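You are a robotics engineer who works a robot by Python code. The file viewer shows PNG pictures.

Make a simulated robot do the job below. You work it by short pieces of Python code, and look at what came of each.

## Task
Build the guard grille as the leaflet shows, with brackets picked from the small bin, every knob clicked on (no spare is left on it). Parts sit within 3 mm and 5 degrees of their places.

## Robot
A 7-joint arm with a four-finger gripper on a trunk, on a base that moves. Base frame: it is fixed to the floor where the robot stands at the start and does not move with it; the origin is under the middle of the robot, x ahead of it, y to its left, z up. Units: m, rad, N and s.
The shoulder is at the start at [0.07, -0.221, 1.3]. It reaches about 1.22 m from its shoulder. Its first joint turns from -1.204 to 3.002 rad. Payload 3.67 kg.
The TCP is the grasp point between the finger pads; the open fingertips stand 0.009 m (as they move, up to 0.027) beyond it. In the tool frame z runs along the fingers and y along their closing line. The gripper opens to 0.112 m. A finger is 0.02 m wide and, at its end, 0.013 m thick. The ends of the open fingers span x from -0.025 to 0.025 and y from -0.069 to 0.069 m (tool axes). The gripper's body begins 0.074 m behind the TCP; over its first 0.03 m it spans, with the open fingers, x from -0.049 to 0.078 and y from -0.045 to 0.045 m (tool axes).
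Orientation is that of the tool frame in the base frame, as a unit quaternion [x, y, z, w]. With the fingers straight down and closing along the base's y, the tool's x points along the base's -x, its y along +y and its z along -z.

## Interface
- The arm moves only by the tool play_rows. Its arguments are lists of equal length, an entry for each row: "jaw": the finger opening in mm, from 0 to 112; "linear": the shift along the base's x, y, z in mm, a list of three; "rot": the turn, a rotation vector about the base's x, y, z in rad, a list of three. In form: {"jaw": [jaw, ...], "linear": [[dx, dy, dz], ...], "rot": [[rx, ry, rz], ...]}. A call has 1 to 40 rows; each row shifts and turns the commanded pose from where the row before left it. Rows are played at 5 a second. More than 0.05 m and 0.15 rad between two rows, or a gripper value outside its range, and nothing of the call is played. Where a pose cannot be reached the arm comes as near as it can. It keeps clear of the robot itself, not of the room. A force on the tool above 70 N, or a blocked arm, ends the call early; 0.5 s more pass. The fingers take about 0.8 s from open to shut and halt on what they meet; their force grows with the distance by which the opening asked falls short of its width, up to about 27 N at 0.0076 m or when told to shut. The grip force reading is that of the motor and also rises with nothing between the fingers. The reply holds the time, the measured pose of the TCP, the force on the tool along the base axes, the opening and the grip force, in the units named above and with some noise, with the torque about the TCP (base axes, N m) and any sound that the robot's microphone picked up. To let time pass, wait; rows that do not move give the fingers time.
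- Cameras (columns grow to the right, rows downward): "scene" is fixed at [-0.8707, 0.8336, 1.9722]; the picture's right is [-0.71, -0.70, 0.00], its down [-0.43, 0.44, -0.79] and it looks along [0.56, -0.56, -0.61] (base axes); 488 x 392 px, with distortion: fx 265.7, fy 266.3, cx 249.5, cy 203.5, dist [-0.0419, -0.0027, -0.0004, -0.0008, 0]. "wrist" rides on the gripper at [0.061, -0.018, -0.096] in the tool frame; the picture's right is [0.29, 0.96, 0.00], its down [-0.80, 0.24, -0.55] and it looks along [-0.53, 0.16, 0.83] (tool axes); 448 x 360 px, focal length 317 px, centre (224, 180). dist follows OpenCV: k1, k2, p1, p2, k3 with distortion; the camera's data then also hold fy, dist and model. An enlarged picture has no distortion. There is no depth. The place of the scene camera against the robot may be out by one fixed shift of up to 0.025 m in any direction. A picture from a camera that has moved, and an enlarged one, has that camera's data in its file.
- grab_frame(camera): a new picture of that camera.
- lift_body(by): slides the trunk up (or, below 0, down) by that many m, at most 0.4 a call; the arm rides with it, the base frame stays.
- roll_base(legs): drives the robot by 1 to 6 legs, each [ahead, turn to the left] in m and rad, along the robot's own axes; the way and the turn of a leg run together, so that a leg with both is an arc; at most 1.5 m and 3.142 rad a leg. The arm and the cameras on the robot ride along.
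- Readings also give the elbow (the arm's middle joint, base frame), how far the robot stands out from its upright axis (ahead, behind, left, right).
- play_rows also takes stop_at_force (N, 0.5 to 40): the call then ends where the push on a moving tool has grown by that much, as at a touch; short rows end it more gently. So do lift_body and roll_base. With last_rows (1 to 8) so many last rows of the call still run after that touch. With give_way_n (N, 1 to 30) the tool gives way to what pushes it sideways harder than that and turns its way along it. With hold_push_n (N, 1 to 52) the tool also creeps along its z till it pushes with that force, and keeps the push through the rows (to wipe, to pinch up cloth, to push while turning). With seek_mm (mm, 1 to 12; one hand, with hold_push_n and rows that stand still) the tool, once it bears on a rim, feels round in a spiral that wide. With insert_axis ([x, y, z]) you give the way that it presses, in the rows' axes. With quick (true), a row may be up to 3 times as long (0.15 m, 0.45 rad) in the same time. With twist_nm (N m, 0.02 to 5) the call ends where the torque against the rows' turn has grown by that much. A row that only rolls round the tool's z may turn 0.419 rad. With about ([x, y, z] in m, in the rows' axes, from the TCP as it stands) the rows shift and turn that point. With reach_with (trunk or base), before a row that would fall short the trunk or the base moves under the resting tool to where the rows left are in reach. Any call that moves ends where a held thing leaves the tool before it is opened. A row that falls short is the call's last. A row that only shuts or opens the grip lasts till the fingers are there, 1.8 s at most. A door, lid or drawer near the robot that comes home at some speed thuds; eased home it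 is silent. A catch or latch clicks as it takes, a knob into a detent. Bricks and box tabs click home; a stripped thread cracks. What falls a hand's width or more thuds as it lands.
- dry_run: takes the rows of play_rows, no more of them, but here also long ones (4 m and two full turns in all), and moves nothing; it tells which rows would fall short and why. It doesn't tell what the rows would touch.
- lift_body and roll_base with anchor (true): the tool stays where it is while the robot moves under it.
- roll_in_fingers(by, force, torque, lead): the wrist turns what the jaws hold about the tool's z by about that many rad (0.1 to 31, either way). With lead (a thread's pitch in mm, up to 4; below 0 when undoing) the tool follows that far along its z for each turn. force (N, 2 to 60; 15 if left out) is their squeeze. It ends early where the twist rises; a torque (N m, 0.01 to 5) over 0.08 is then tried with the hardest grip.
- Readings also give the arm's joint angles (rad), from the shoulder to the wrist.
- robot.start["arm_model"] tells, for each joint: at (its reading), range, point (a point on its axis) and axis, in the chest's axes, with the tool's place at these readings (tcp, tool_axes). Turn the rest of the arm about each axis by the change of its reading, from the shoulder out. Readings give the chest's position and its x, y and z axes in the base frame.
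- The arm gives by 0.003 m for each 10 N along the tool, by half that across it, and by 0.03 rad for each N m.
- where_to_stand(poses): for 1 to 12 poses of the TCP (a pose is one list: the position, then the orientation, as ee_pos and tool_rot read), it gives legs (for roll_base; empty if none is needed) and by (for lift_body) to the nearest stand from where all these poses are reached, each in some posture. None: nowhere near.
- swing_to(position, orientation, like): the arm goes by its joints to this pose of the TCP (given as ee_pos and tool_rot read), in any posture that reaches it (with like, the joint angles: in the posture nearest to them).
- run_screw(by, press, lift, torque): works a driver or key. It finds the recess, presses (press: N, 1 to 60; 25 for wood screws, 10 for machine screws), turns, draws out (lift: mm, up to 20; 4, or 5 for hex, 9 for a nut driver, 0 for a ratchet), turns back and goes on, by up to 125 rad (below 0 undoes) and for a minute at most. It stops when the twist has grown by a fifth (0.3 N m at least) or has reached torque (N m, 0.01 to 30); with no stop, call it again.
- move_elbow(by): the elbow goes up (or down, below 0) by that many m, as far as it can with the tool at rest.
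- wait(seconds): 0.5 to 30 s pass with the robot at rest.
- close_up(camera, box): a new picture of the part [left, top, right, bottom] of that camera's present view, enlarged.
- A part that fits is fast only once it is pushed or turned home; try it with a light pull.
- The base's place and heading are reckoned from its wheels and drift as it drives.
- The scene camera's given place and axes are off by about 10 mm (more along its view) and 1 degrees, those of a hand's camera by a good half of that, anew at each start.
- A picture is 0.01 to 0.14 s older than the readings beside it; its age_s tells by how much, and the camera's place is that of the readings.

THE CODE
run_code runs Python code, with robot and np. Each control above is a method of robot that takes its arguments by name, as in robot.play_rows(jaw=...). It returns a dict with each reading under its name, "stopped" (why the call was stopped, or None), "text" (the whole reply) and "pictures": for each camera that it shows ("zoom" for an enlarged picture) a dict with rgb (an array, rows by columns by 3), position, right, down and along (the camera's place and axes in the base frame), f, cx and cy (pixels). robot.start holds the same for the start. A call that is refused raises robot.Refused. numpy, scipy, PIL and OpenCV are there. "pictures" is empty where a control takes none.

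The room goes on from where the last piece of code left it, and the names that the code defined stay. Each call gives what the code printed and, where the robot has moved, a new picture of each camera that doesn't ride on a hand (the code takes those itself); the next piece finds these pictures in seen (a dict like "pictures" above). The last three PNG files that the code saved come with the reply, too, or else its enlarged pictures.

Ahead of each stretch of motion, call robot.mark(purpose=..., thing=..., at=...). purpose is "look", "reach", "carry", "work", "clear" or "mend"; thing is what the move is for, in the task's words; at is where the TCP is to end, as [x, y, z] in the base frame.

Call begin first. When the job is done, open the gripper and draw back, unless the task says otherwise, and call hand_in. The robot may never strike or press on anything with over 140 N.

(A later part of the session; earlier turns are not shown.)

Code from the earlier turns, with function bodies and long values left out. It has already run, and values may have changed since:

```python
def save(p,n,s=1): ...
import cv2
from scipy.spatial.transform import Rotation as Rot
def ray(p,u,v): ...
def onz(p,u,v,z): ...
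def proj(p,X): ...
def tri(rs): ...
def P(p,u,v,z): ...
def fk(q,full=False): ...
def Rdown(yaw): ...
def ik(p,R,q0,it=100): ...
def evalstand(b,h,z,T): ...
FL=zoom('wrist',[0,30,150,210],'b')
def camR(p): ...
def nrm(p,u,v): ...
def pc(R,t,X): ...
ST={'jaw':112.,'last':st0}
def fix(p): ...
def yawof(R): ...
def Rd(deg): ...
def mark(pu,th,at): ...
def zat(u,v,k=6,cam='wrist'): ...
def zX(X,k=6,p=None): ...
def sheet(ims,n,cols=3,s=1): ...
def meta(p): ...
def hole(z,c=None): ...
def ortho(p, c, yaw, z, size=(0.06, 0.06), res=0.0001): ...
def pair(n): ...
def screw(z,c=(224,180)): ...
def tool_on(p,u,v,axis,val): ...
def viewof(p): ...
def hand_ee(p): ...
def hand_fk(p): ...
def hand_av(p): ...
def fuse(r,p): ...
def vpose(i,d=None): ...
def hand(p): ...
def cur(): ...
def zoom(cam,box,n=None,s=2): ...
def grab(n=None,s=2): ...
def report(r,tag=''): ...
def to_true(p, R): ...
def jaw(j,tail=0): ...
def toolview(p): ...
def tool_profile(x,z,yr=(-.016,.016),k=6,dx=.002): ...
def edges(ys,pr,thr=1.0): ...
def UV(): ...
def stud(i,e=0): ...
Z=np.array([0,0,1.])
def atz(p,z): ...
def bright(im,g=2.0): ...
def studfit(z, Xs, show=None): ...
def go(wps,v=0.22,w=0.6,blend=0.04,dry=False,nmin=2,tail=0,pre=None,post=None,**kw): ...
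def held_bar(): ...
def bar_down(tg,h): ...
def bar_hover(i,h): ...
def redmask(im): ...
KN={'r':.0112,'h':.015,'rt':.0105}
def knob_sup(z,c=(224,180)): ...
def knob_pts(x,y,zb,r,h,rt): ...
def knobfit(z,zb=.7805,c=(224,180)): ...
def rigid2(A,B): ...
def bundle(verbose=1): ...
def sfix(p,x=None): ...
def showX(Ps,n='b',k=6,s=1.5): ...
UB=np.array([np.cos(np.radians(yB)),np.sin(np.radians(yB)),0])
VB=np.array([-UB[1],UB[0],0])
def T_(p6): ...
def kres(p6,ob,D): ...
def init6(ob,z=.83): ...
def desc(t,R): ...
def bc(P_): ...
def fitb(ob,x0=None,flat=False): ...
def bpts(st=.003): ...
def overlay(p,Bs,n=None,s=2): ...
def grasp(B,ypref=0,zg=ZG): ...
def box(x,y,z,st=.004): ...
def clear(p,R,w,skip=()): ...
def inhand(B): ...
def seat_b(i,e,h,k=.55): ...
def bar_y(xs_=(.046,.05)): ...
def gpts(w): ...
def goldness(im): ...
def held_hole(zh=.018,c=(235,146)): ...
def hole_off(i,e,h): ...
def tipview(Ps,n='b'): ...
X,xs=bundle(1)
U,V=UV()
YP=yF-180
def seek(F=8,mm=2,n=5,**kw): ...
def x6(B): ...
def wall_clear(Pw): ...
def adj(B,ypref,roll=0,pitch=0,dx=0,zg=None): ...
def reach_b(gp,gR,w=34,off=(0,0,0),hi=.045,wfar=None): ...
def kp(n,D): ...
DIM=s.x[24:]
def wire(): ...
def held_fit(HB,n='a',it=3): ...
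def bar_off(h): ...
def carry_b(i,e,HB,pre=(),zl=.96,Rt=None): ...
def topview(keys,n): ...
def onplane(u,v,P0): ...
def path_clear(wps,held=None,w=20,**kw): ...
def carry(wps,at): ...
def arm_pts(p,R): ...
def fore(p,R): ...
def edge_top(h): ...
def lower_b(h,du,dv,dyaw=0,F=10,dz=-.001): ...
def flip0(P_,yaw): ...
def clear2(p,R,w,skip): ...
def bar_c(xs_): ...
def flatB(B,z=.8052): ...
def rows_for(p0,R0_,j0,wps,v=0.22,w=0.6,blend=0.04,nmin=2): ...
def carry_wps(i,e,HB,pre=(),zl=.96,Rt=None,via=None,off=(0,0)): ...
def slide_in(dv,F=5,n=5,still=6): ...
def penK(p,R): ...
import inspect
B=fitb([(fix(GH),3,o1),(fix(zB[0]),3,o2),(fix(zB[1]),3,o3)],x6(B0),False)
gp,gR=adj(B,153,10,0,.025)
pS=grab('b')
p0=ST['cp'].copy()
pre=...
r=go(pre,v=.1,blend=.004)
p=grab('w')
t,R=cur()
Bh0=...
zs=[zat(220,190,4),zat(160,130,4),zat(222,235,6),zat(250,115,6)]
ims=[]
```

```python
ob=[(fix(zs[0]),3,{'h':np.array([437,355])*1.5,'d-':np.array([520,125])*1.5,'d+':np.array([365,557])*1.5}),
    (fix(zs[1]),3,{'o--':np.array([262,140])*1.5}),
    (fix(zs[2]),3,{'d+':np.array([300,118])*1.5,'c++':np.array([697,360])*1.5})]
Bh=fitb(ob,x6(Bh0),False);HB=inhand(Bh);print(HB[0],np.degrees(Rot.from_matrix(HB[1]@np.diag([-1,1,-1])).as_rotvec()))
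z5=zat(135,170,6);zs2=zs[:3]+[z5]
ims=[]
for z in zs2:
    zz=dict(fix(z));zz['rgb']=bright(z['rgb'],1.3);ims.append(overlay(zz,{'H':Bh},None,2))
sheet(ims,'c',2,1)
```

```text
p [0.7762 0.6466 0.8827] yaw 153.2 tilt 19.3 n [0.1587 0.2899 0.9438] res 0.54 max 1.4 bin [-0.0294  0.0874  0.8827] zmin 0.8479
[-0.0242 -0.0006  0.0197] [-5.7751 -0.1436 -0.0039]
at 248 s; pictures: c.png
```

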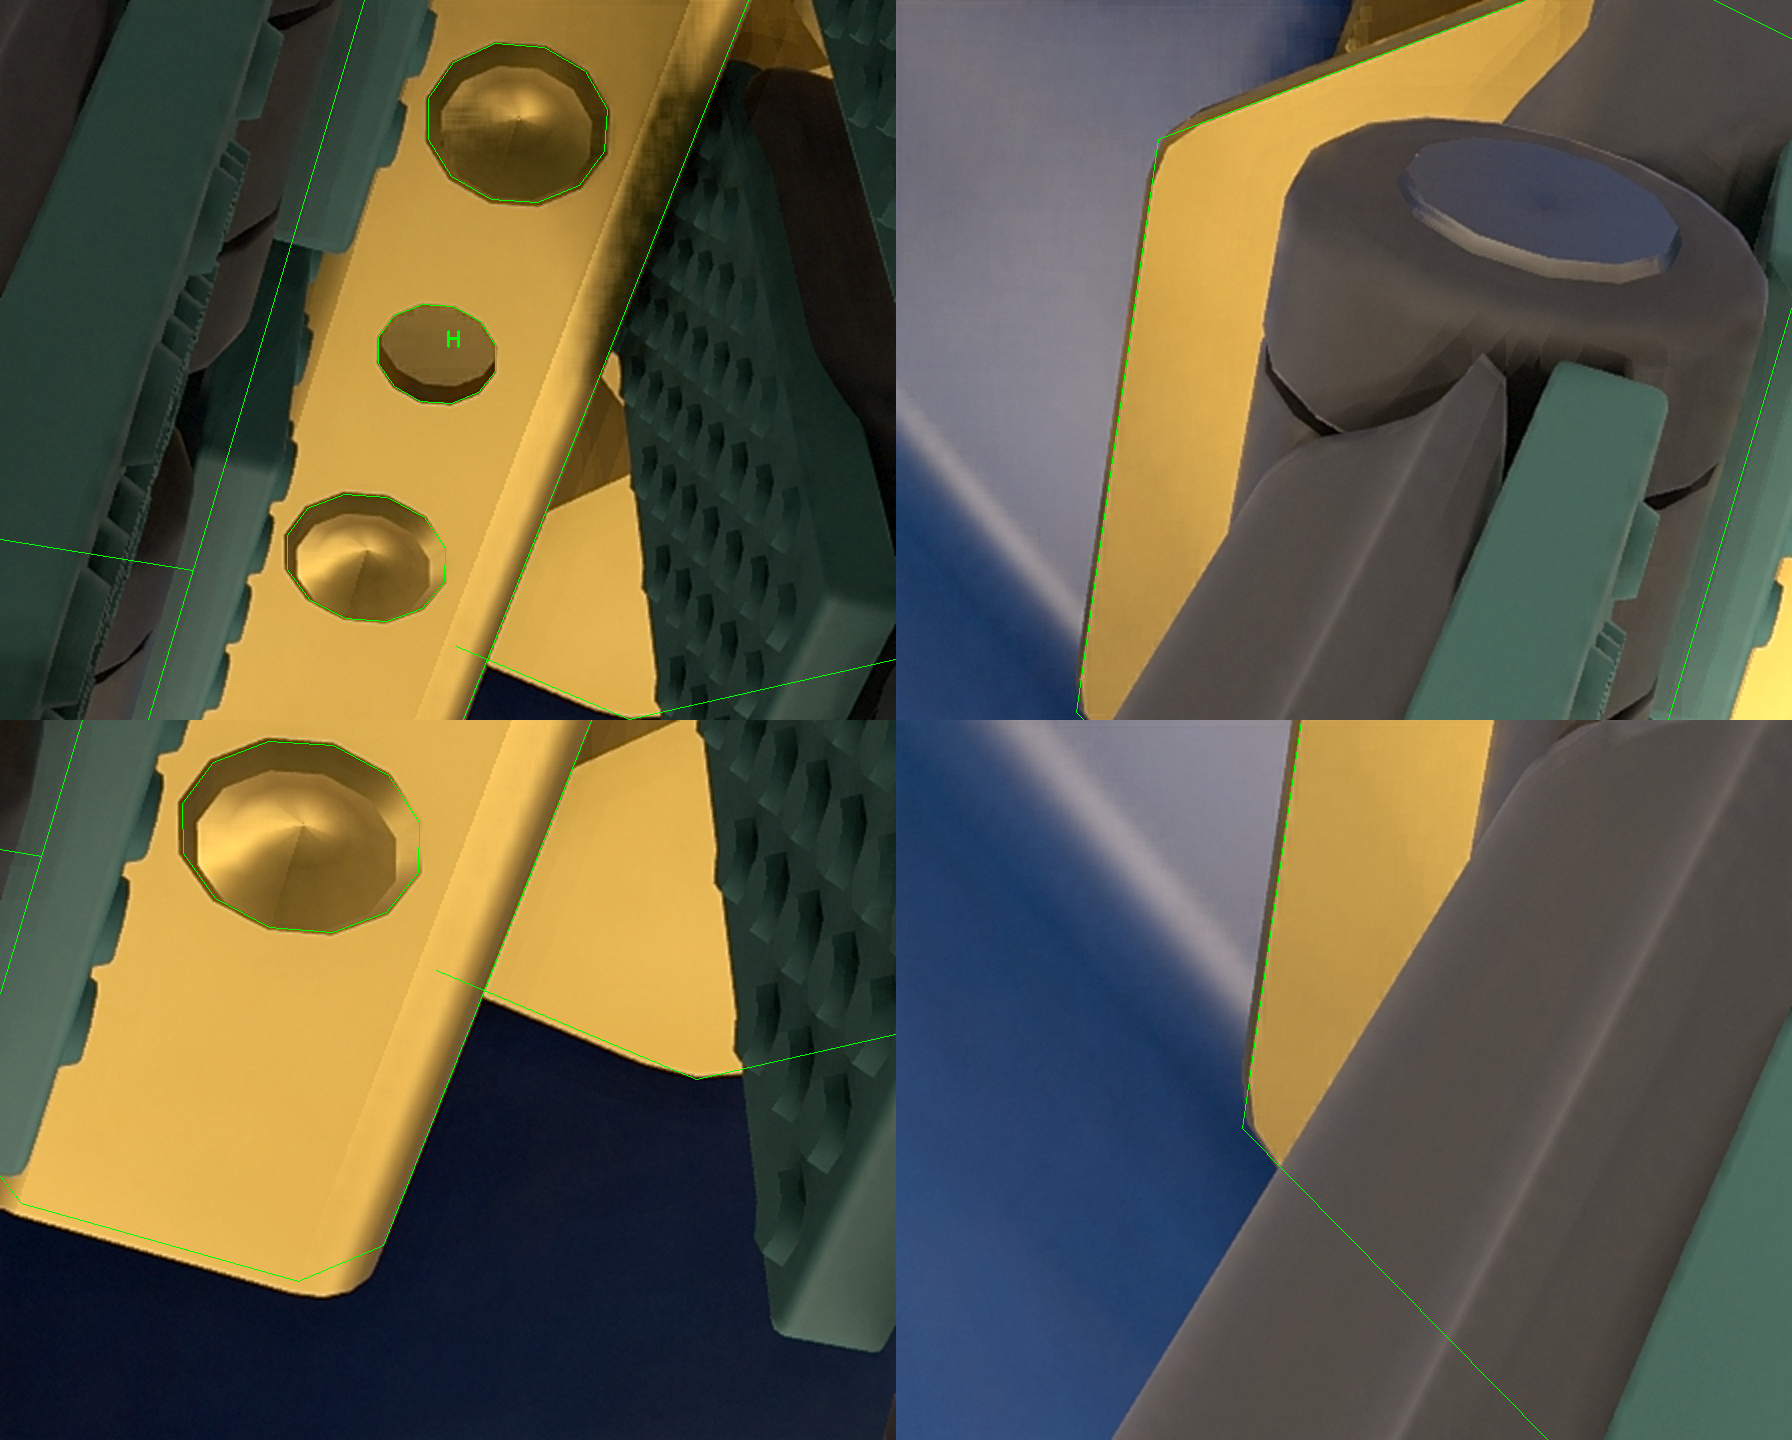

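```python
Rt=Rd(YP)@np.diag([-1,1,-1])@HB[1].T
print(np.degrees(Rot.from_matrix(Rd(YP).T@Rt).as_rotvec()))
wps,at=carry_wps(4,-1,HB,pre=[(ST['cp']+Z*.02,ST['cR'],0)],Rt=Rt,off=(0,0),zl=.965)
wps=wps[1:]
m=path_clear(wps,HB,21,v=.2)
go(wps,v=.2,w=.7,blend=.03,tail=1,dry=True)
print(fore(wps[-1][0],Rt))
```

```text
[5.7751 0.1436 0.0039]
rows 26 leaflet 99 bin [27, 28, 40, 48, 36, 30, 27, 26, 29, 40, 58, 79, 99, 121, 143, 163, 179, 195, 193, 188, 186, 185, 184, 183, 183, 183]
27 every row is in reach
(502, 326, array([0.349, 0.099, 0.966]), array([0.031, 0.058, 1.029]))
at 248 s; pictures: scene
```

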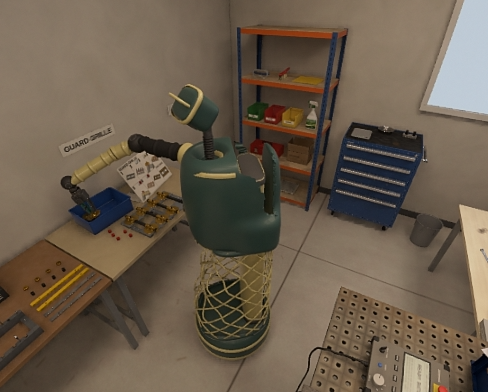

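```python
mark('carry','bracket',at)
r=go(wps,v=.2,w=.7,blend=.03,tail=1)
print(r['elbow'])
t,R=cur();Bn=(t+R@HB[0],R@HB[1])
p=grab('w')
zs=[zat(220,190,4),zat(160,130,4),zat(222,235,6),zat(262,70,4)]
ims=[]
for z in zs:
    zz=dict(fix(z));zz['rgb']=bright(z['rgb'],1.3);ims.append(overlay(zz,{'H':Bn},None,2))
sheet(ims,'c',2,1)
hole_off(4,-1,HB[0])
```

```text
t 253.9 p [0.5758 0.1099 0.8558] yaw -162.06 F [-0.5, -0.3, -1.6] M [0.02, -0.02, 0.0] w 0.0209 g 27.1 q [1.7  2.08 0.94 2.29 1.22 1.15 0.94]  
   err mm [-1.6  0.  -0. ] mrad [ 1.4 -2.   4.6]
[0.4201, -0.3286, 1.2452]
true off U,V -1.5 0.4  cmd off 0.0 0.0 yaw 0.25
at 254 s; pictures: scene, w.png, c.png
```

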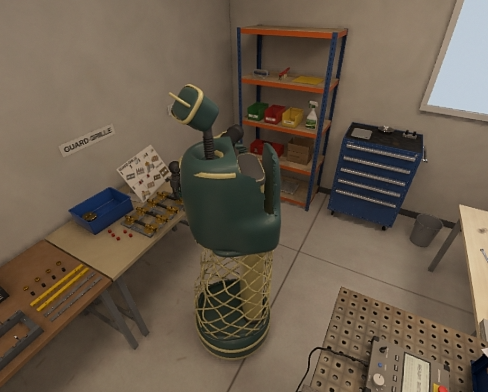

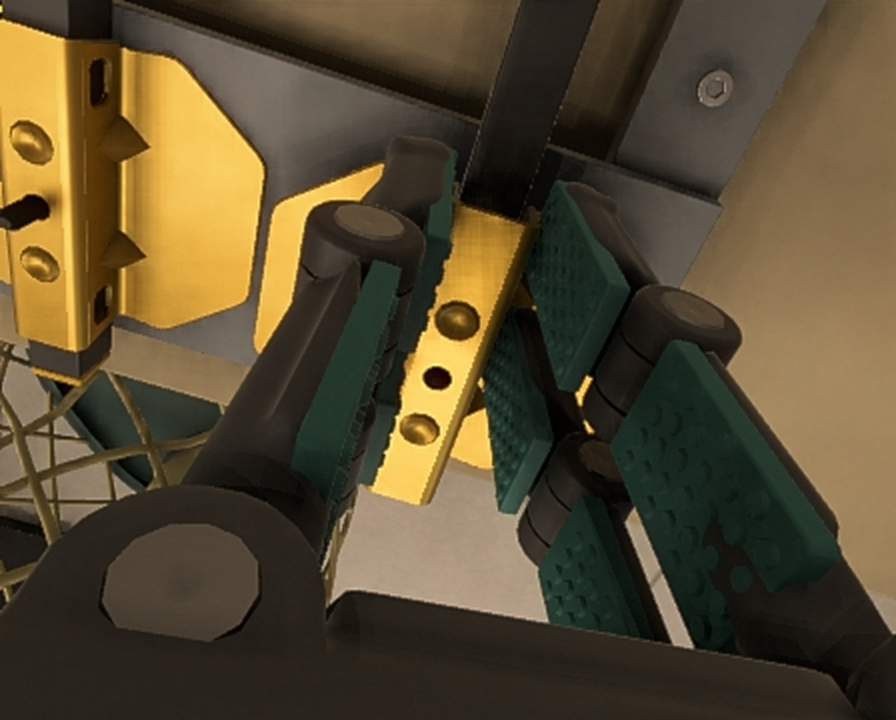

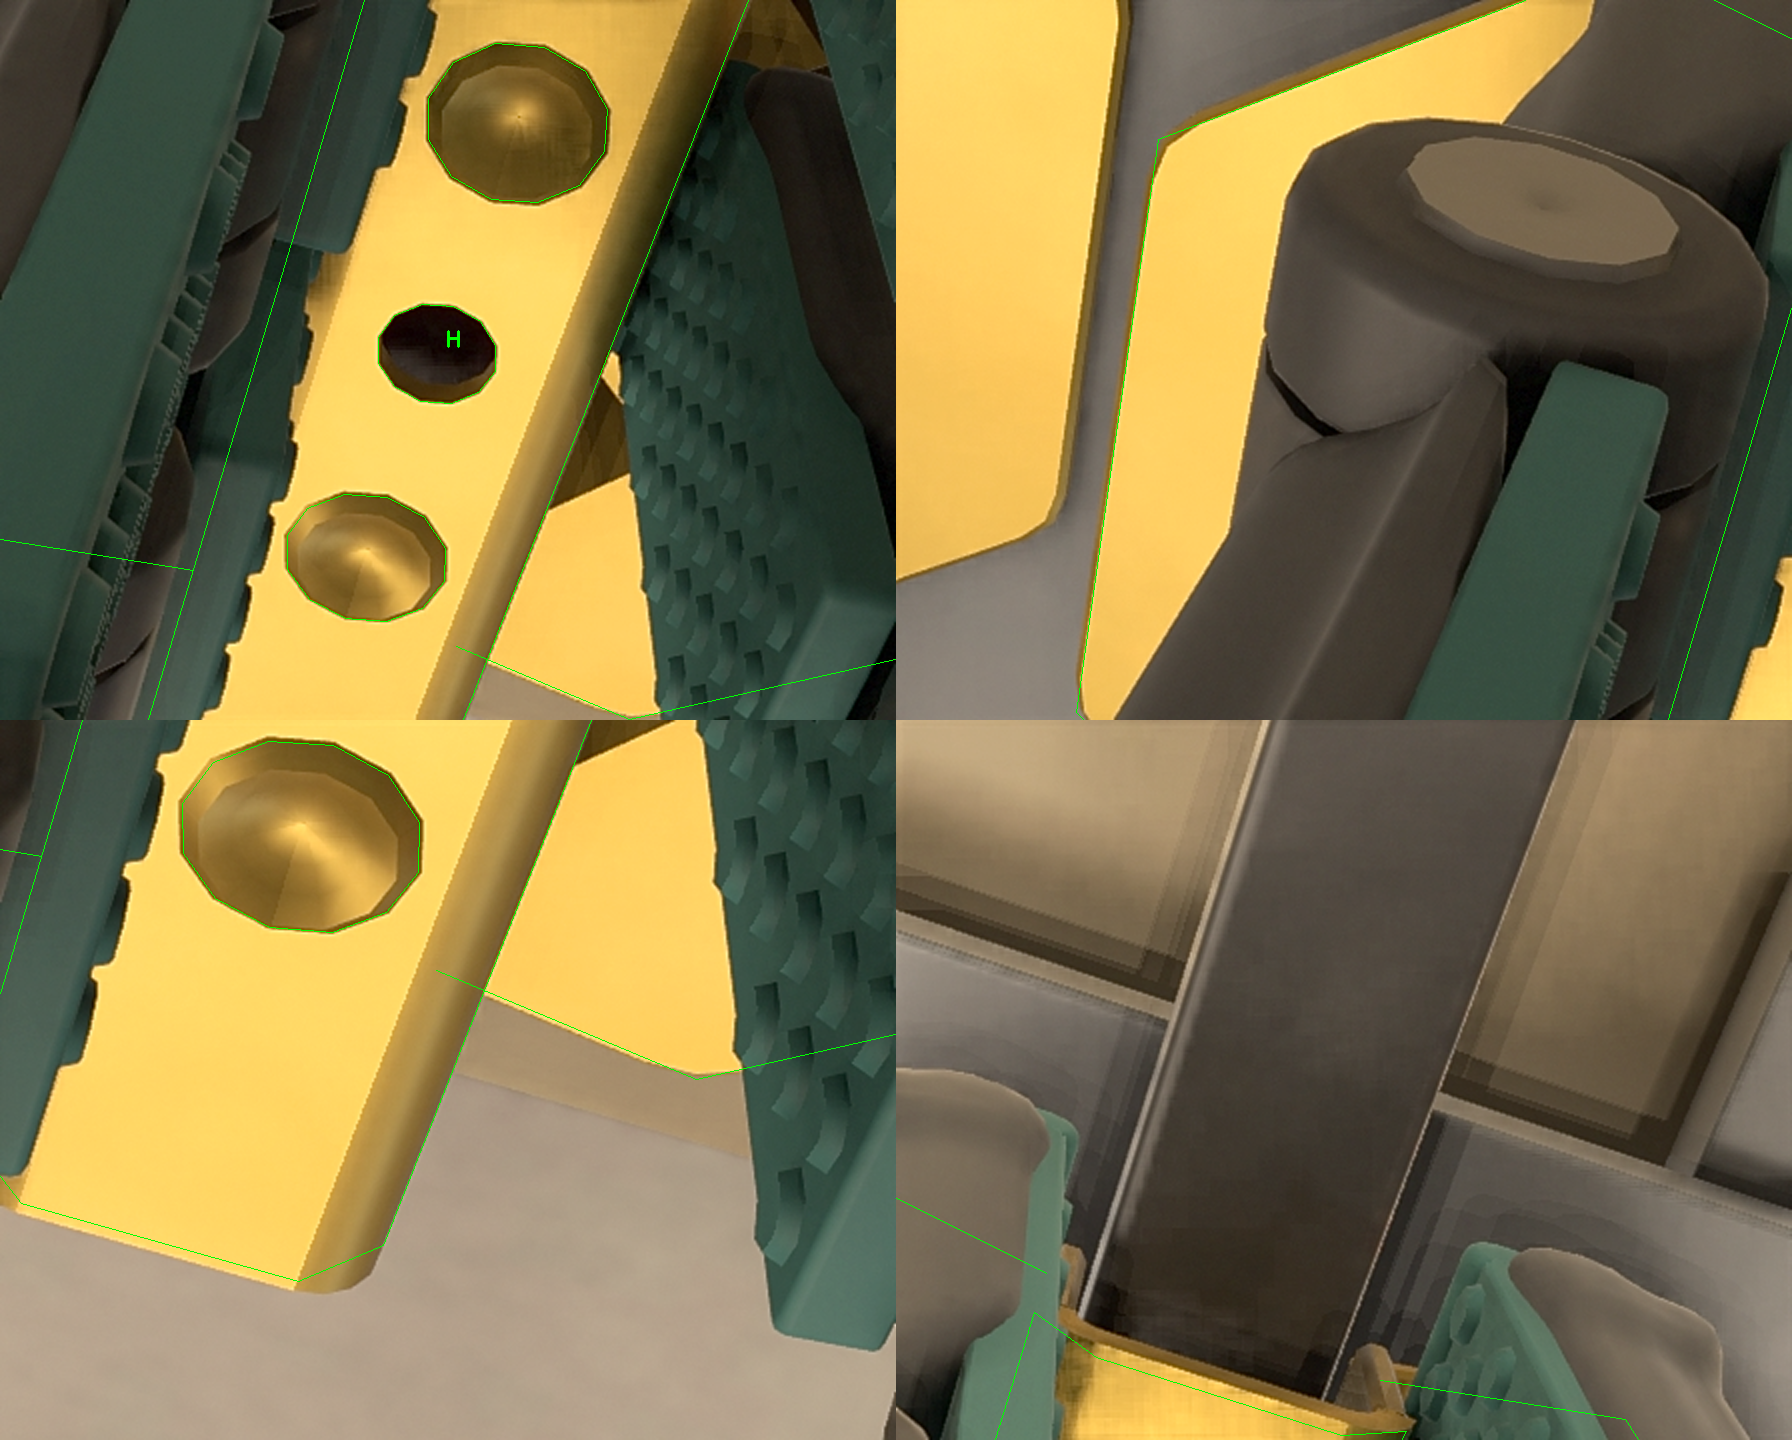

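```python
def vprof(z,c,ax,lat,zz,half=.014):
    q=fix(z);ys=np.arange(-half,half,5e-5);pr=0
    for s in np.linspace(-.002,.002,9):
        P_=atz(c,zz)+ax*s+ys[:,None]*lat;uv=proj(q,P_).astype(np.float32)-.5
        pr=pr+cv2.remap(z['rgb'].astype(np.float32),uv[None,:,0],uv[None,:,1],cv2.INTER_LINEAR,borderMode=cv2.BORDER_REPLICATE)[0]/9
    return ys,pr
ax=Bn[1][:,0]*np.sign(Bn[1][:,0]@U);lat=np.cross(Z,ax)
for s in (.040,.045,.05,.06,.07):
    c=Bn[0]+ax*s;z=zX(atz(c,.8109),6);print(s,[(float(a),b) for a,b in edges(*vprof(z,c,ax,lat,.8109),1.5) if 5<abs(a)<10])
print('tilt',Bn[1][:,2],'mouth z',Bn[0][2]-.0207)
zs_=tipview([atz(stud(4,-1),.8274)],'b')
```

```text
0.04 [(-9.7, -2.5), (-8.7, -3.1), (-8.05, 12.5), (-7.8, -10.1), (6.2, 4.0), (6.7, -3.4), (7.05, 14.1), (7.4, -17.7), (8.2, 1.6), (9.05, 3.0)]
0.045 [(-9.7, -2.5), (-8.7, -3.4), (-8.05, 12.6), (-7.8, -9.5), (6.2, 5.7), (6.7, -5.7), (7.0, 11.4), (7.35, -14.9), (9.0, 2.2)]
0.05 [(-9.65, -2.2), (-8.65, -2.5), (-8.05, 8.7), (-7.85, -9.5), (6.2, 5.5), (6.7, -5.3), (7.0, 10.7), (7.35, -10.5)]
0.06 [(-9.6, -1.6), (-8.65, -1.7), (-8.1, 4.3), (-7.85, -9.5), (6.15, 4.1), (6.65, -5.1), (7.0, 12.9), (7.35, -8.4), (8.95, 1.7)]
0.07 [(-8.65, -1.5), (-7.9, -9.3), (6.15, 2.7), (6.65, -3.9), (7.0, 12.4), (7.35, -5.9), (8.85, 1.6)]
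tilt [-0.002  -0.0014  1.    ] mouth z 0.815425564266638
448.1 360.4
at 254 s; pictures: b.png
```

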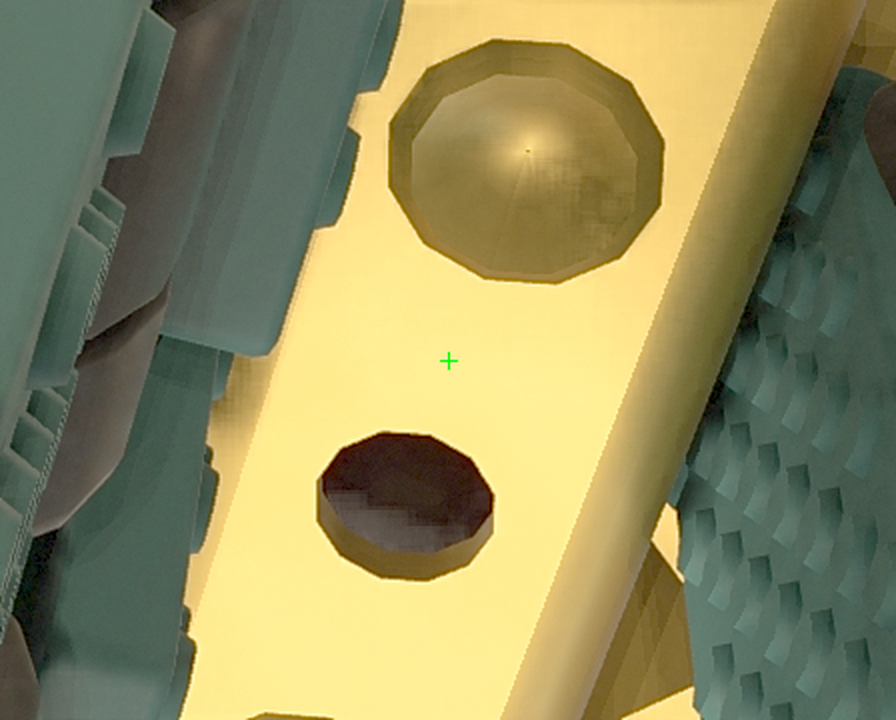

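```python
h=HB[0]
ok=lower_b(h,0,0);print(ok);hole_off(4,-1,h)
p=grab('w')
```

```text
t 255.3 p [0.5755 0.1094 0.8517] yaw -162.05 F [-0.1, -0.5, -0.7] M [0.0, -0.01, 0.02] w 0.0202 g 26.6 q [1.7  2.08 0.93 2.29 1.22 1.14 0.94] STOP stopped in row 5: the force on the tool changed by as much as was asked; the commanded pose now lies on the row's line, as far along as the tool got ["stopped in row 5: the force on the tool changed by as much as was asked; the commanded pose now lies on the row's line, as far along as the tool got"]
   err mm [-2.  -0.5 17.9] mrad [ 1.8 -0.9  4.9]
seat expected 0.8372 got 0.8517
False
true off U,V -2.1 0.1  cmd off -0.0 -1.8 yaw 0.27
at 255 s; pictures: scene, w.png
```

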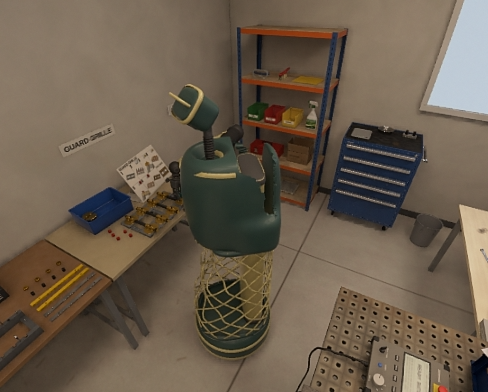

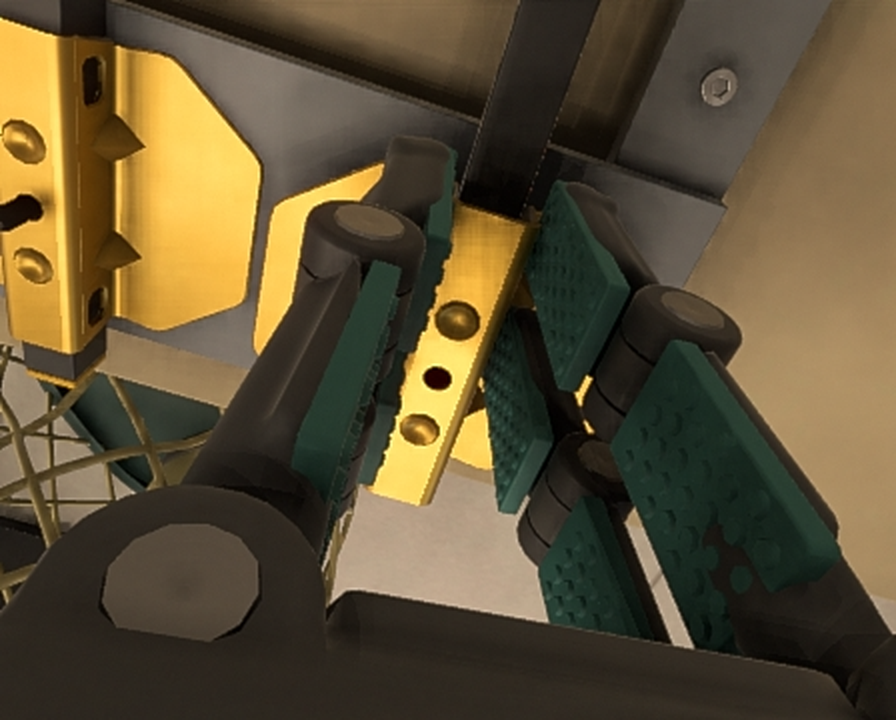

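```python
ST['cp']=ST['cp']+V*.0018
t,R=cur();Bn=(t+R@HB[0],R@HB[1])
zs=[zat(220,190,4),zat(160,130,4),zat(222,235,6),zat(250,105,6)]
ims=[]
for z in zs:
    zz=dict(fix(z));zz['rgb']=bright(z['rgb'],1.3);ims.append(overlay(zz,{'H':Bn},None,2))
sheet(ims,'c',2,1)
ax=Bn[1][:,0]*np.sign(Bn[1][:,0]@U);lat=np.cross(Z,ax)
for s in (.040,.05,.07):
    c=Bn[0]+ax*s;z=zX(atz(c,.8109),6);print(s,[(float(a),b) for a,b in edges(*vprof(z,c,ax,lat,.8109),1.5) if 5<abs(a)<10])
hole_off(4,-1,h)
```

```text
0.04 [(-9.25, -2.4), (-8.3, -2.6), (-7.65, 11.0), (-7.4, -8.9), (6.45, 3.2), (6.9, -2.8), (7.25, 14.3), (7.6, -17.7), (8.15, 1.6), (9.25, 2.7), (9.5, 2.1)]
0.05 [(-9.2, -2.6), (-8.25, -3.4), (-7.65, 11.6), (-7.45, -10.4), (6.45, 5.6), (6.9, -5.5), (7.25, 11.2), (7.55, -11.3), (9.15, 1.9)]
0.07 [(-8.25, -1.5), (-7.75, 1.6), (-7.5, -9.2), (6.35, 2.7), (6.85, -4.1), (7.2, 12.7), (7.55, -6.6), (9.0, 1.6)]
true off U,V -2.1 0.1  cmd off -0.0 0.0 yaw 0.27
at 255 s; pictures: c.png
```

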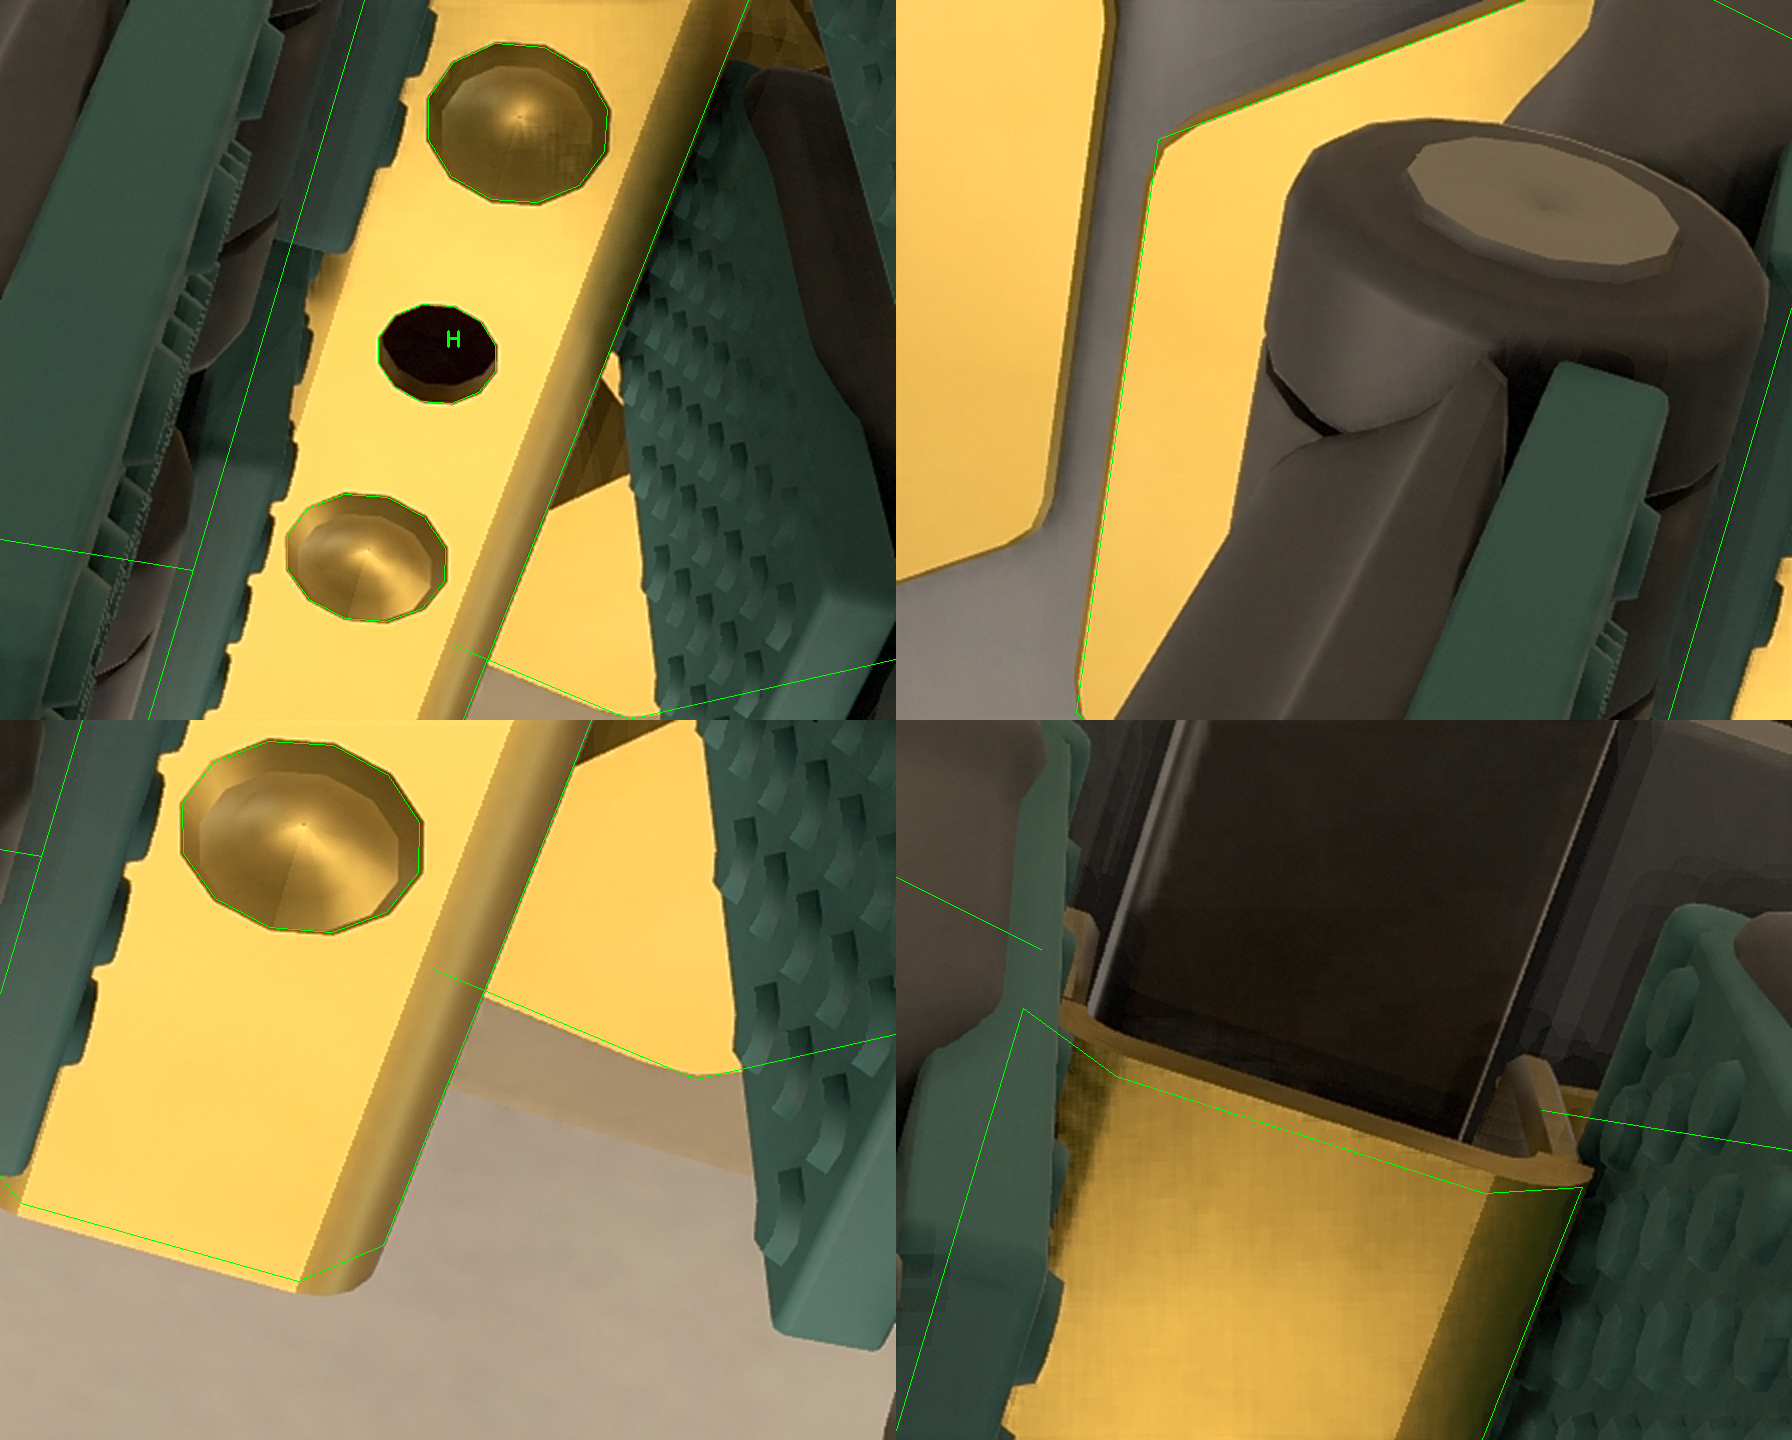

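```python
z=zs[3];im=bright(z['rgb'],2.2)
a=cv2.resize(im[70:190,60:150],None,fx=7,fy=7,interpolation=cv2.INTER_CUBIC);b=cv2.resize(im[130:250,270:360],None,fx=7,fy=7,interpolation=cv2.INTER_CUBIC)
q=fix(z)
for (img,o) in ((a,(60,70)),(b,(270,130))):
    for sy in (1,-1):
        pts=np.array([[-.0402,sy*.008,-.0015],[-.0402,sy*.008,-.018],[-.0402,sy*.0099,-.018],[-.0402,sy*.0099,-.0015]])@Bn[1].T+Bn[0]
        uv=(proj(q,pts)-o)*7;cv2.polylines(img,[uv.astype(np.int32)],True,(0,255,0),1)
sheet([a,b],'c',2,1)
print(Bn[1].T@(q['position']-Bn[0]))
```

```text
[-0.0826 -0.0099  0.1202]
at 255 s; pictures: c.png
```

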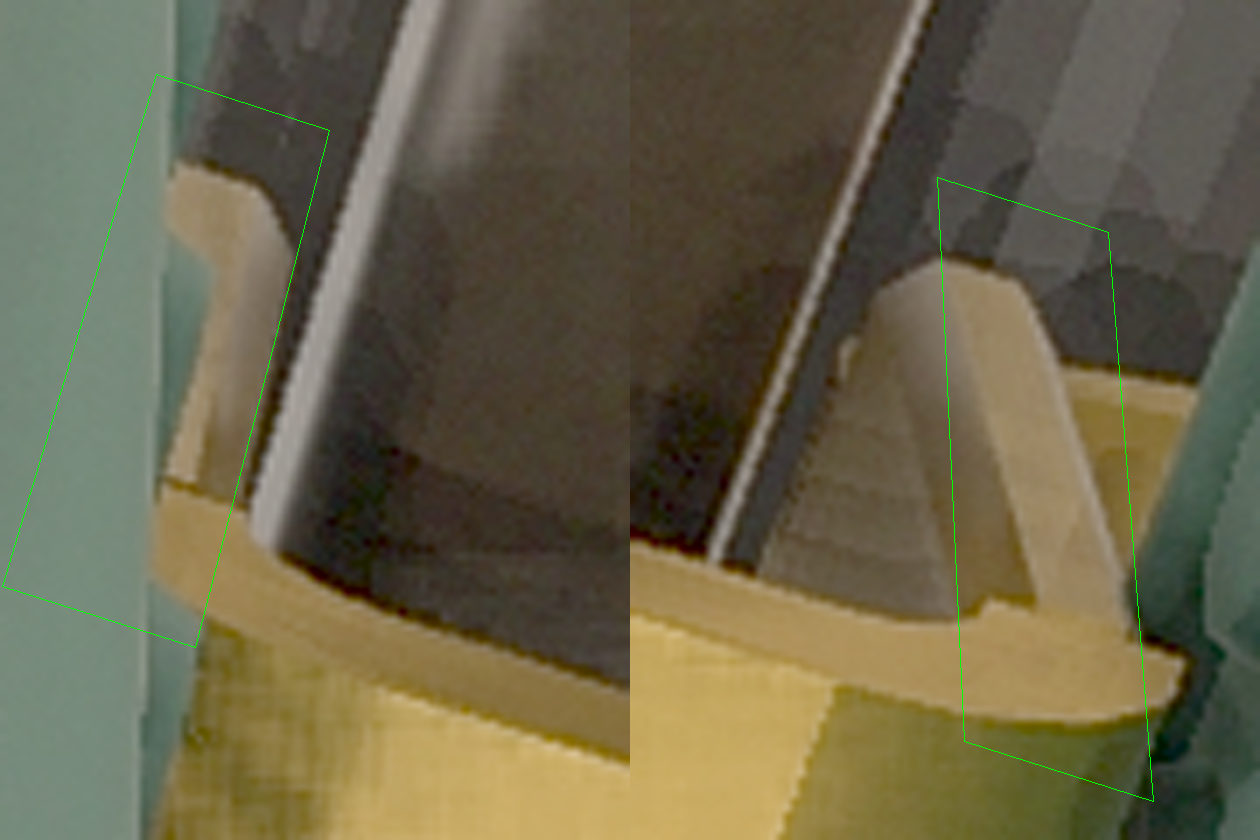

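```python
def slide2(du,dv,F=3,n=4,still=2):
    d=U*du+V*dv
    rows=dict(jaw=[0]*(n+still),linear=[[float(x) for x in d/n]]*n+[[0,0,0]]*still,rot=[[0,0,0]]*(n+still))
    r=robot.play_rows(**rows,hold_push_n=F);report(r);c=ST['cp']+d/1000;ax=ST['cR'][:,2];ST['cp']=c+ax*(cur()[0][2]-c[2])/ax[2];return r
r=slide2(1.6,0)
hole_off(4,-1,h)
t,R=cur();Bn=(t+R@HB[0],R@HB[1]);ax=Bn[1][:,0]*np.sign(Bn[1][:,0]@U);lat=np.cross(Z,ax)
for s in (.05,):
    c=Bn[0]+ax*s;z=zX(atz(c,.8109),6);print(s,[(float(a),b) for a,b in edges(*vprof(z,c,ax,lat,.8109),1.5) if 5<abs(a)<10])
z=zat(220,185,6);save(dict(z,rgb=bright(z['rgb'],2.5)),'b',2)
```

```text
t 256.8 p [0.5769 0.1109 0.8479] yaw -162.18 F [1.0, -1.8, -0.5] M [-0.03, -0.04, 0.0] w 0.0202 g 26.9 q [1.7  2.07 0.92 2.28 1.21 1.14 0.94]  ['mean force: [0.27, -1.14, -1.39]']
true off U,V -0.1 1.1  cmd off 1.6 0.4 yaw 0.13
0.05 [(-9.65, -2.1), (-8.7, -2.9), (-8.15, 9.8), (-7.9, -10.6), (6.1, 5.0), (6.5, -5.1), (6.85, 11.5), (7.25, -9.4), (8.8, 1.5)]
at 257 s; pictures: scene, b.png
```

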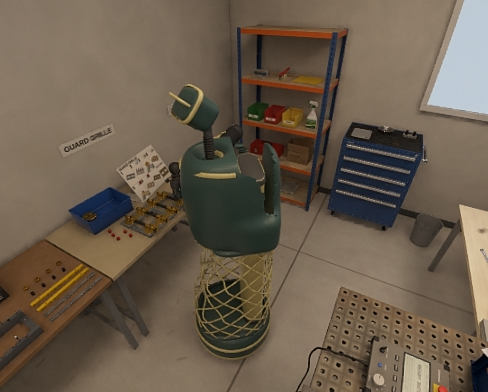

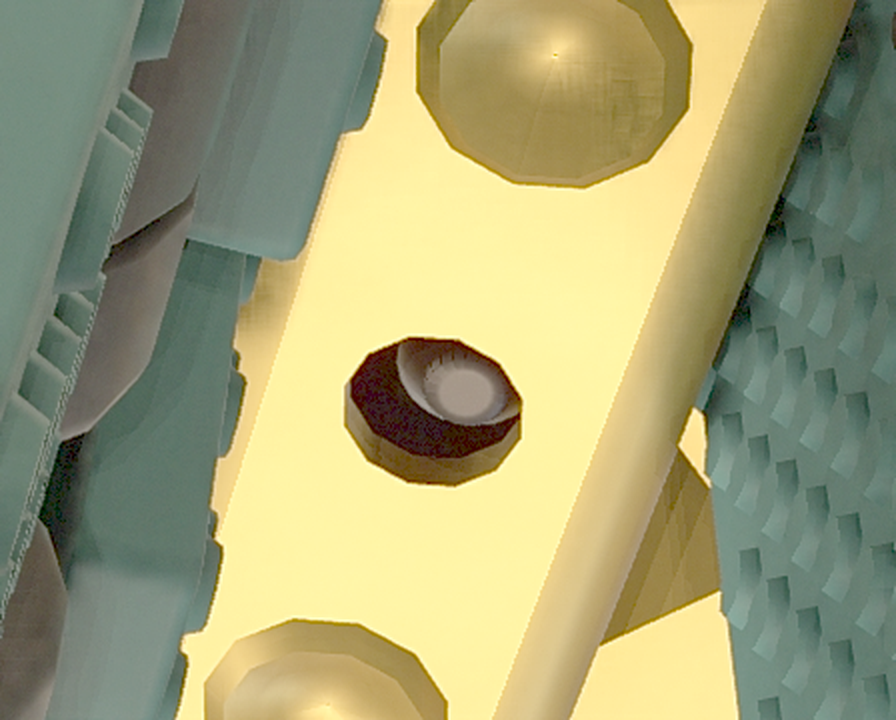

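```python
ok=lower_b(h,-.6,-.6);print(ok);hole_off(4,-1,h)
p=grab('w')
```

```text
t 258.4 p [0.5774 0.11   0.8348] yaw -161.97 F [5.5, -1.0, 5.3] M [-0.14, 0.06, 0.08] w 0.0202 g 26.9 q [1.71 2.06 0.89 2.27 1.19 1.11 0.95]  
   err mm [-1.1  0.1  1.1] mrad [-2.8 -3.7  6.2]
seat expected 0.8372 got 0.8348
True
true off U,V -0.0 -0.1  cmd off 1.0 -0.2 yaw 0.34
at 258 s; pictures: scene, w.png
```

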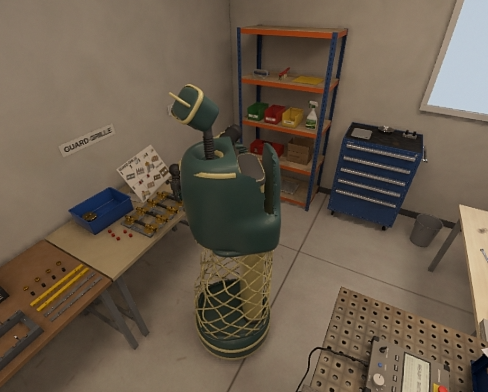

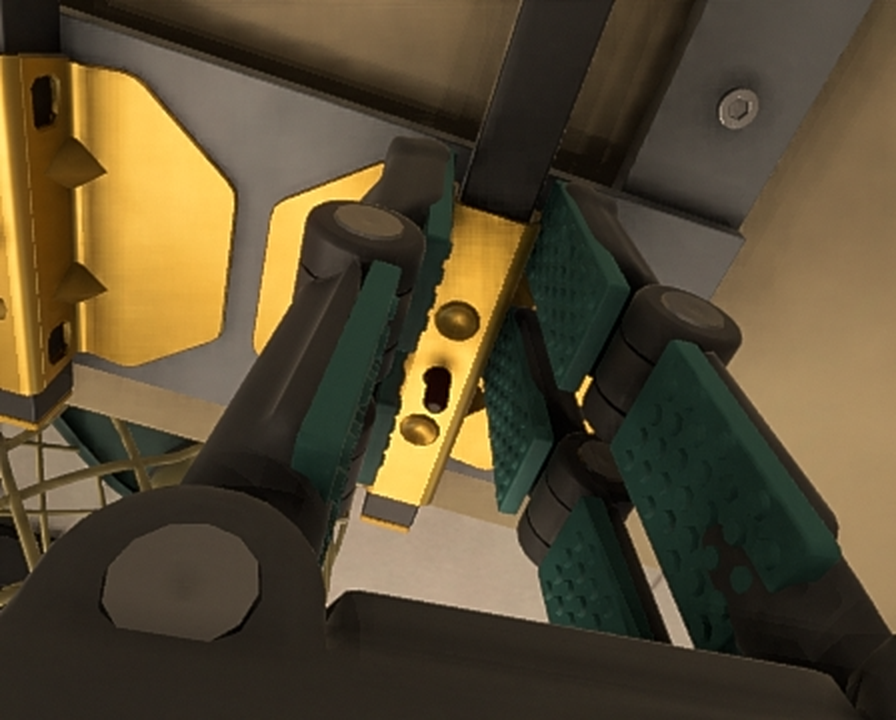

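```python
print({k:np.round(v,4) for k,v in X.items() if k.startswith('k')},KN)
CF=(stud(1,1)+stud(4,-1))/2
def fc(p): return np.round([(p-CF)@U,(p-CF)@V],4)
for k in range(5): print(k,fc(X['k%d'%k]),bc(X['k%d'%k]))
q=fix(pS)
t,R=cur();q=fix(p);print('frame right edge',fc(onz(q,745/2,238/2,.7959)),fc(onz(q,860/2,5/2,.79)))
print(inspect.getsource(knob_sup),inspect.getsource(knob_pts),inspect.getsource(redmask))
save(FL,'b',2) if False else None
print([(n,globals()[n]['f']) for n in ['FL','FR','K1','pl','zf','zg','zh','za','zn','Zs1']])
sheet([globals()[n]['rgb'] for n in ['FL','FR','K1','pl','zf','zg','zh','za','zn'] if globals()[n]['rgb'].shape==(360,448,3)],'c',3,1.3)
```

```text
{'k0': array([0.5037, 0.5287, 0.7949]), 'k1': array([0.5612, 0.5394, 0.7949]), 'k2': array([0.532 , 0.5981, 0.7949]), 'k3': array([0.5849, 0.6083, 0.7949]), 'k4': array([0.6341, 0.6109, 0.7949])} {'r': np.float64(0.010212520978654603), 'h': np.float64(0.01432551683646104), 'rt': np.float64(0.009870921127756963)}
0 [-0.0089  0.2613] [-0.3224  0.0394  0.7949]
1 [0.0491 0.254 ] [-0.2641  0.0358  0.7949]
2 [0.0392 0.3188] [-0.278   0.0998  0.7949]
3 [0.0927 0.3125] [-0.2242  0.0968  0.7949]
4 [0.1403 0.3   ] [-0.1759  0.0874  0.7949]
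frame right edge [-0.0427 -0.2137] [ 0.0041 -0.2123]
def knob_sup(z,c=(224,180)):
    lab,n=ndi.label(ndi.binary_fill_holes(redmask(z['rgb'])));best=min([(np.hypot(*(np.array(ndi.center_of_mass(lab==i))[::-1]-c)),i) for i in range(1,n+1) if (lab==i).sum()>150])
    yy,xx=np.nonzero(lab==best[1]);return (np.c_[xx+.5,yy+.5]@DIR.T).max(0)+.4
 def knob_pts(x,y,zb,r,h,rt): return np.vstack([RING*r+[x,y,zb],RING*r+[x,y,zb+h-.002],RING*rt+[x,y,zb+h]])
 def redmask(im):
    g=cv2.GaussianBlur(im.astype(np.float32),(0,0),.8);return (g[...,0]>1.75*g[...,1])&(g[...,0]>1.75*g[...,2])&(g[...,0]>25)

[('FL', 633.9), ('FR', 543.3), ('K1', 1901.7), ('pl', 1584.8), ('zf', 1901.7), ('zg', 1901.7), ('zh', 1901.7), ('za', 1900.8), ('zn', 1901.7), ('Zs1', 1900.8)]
at 258 s; pictures: c.png
```

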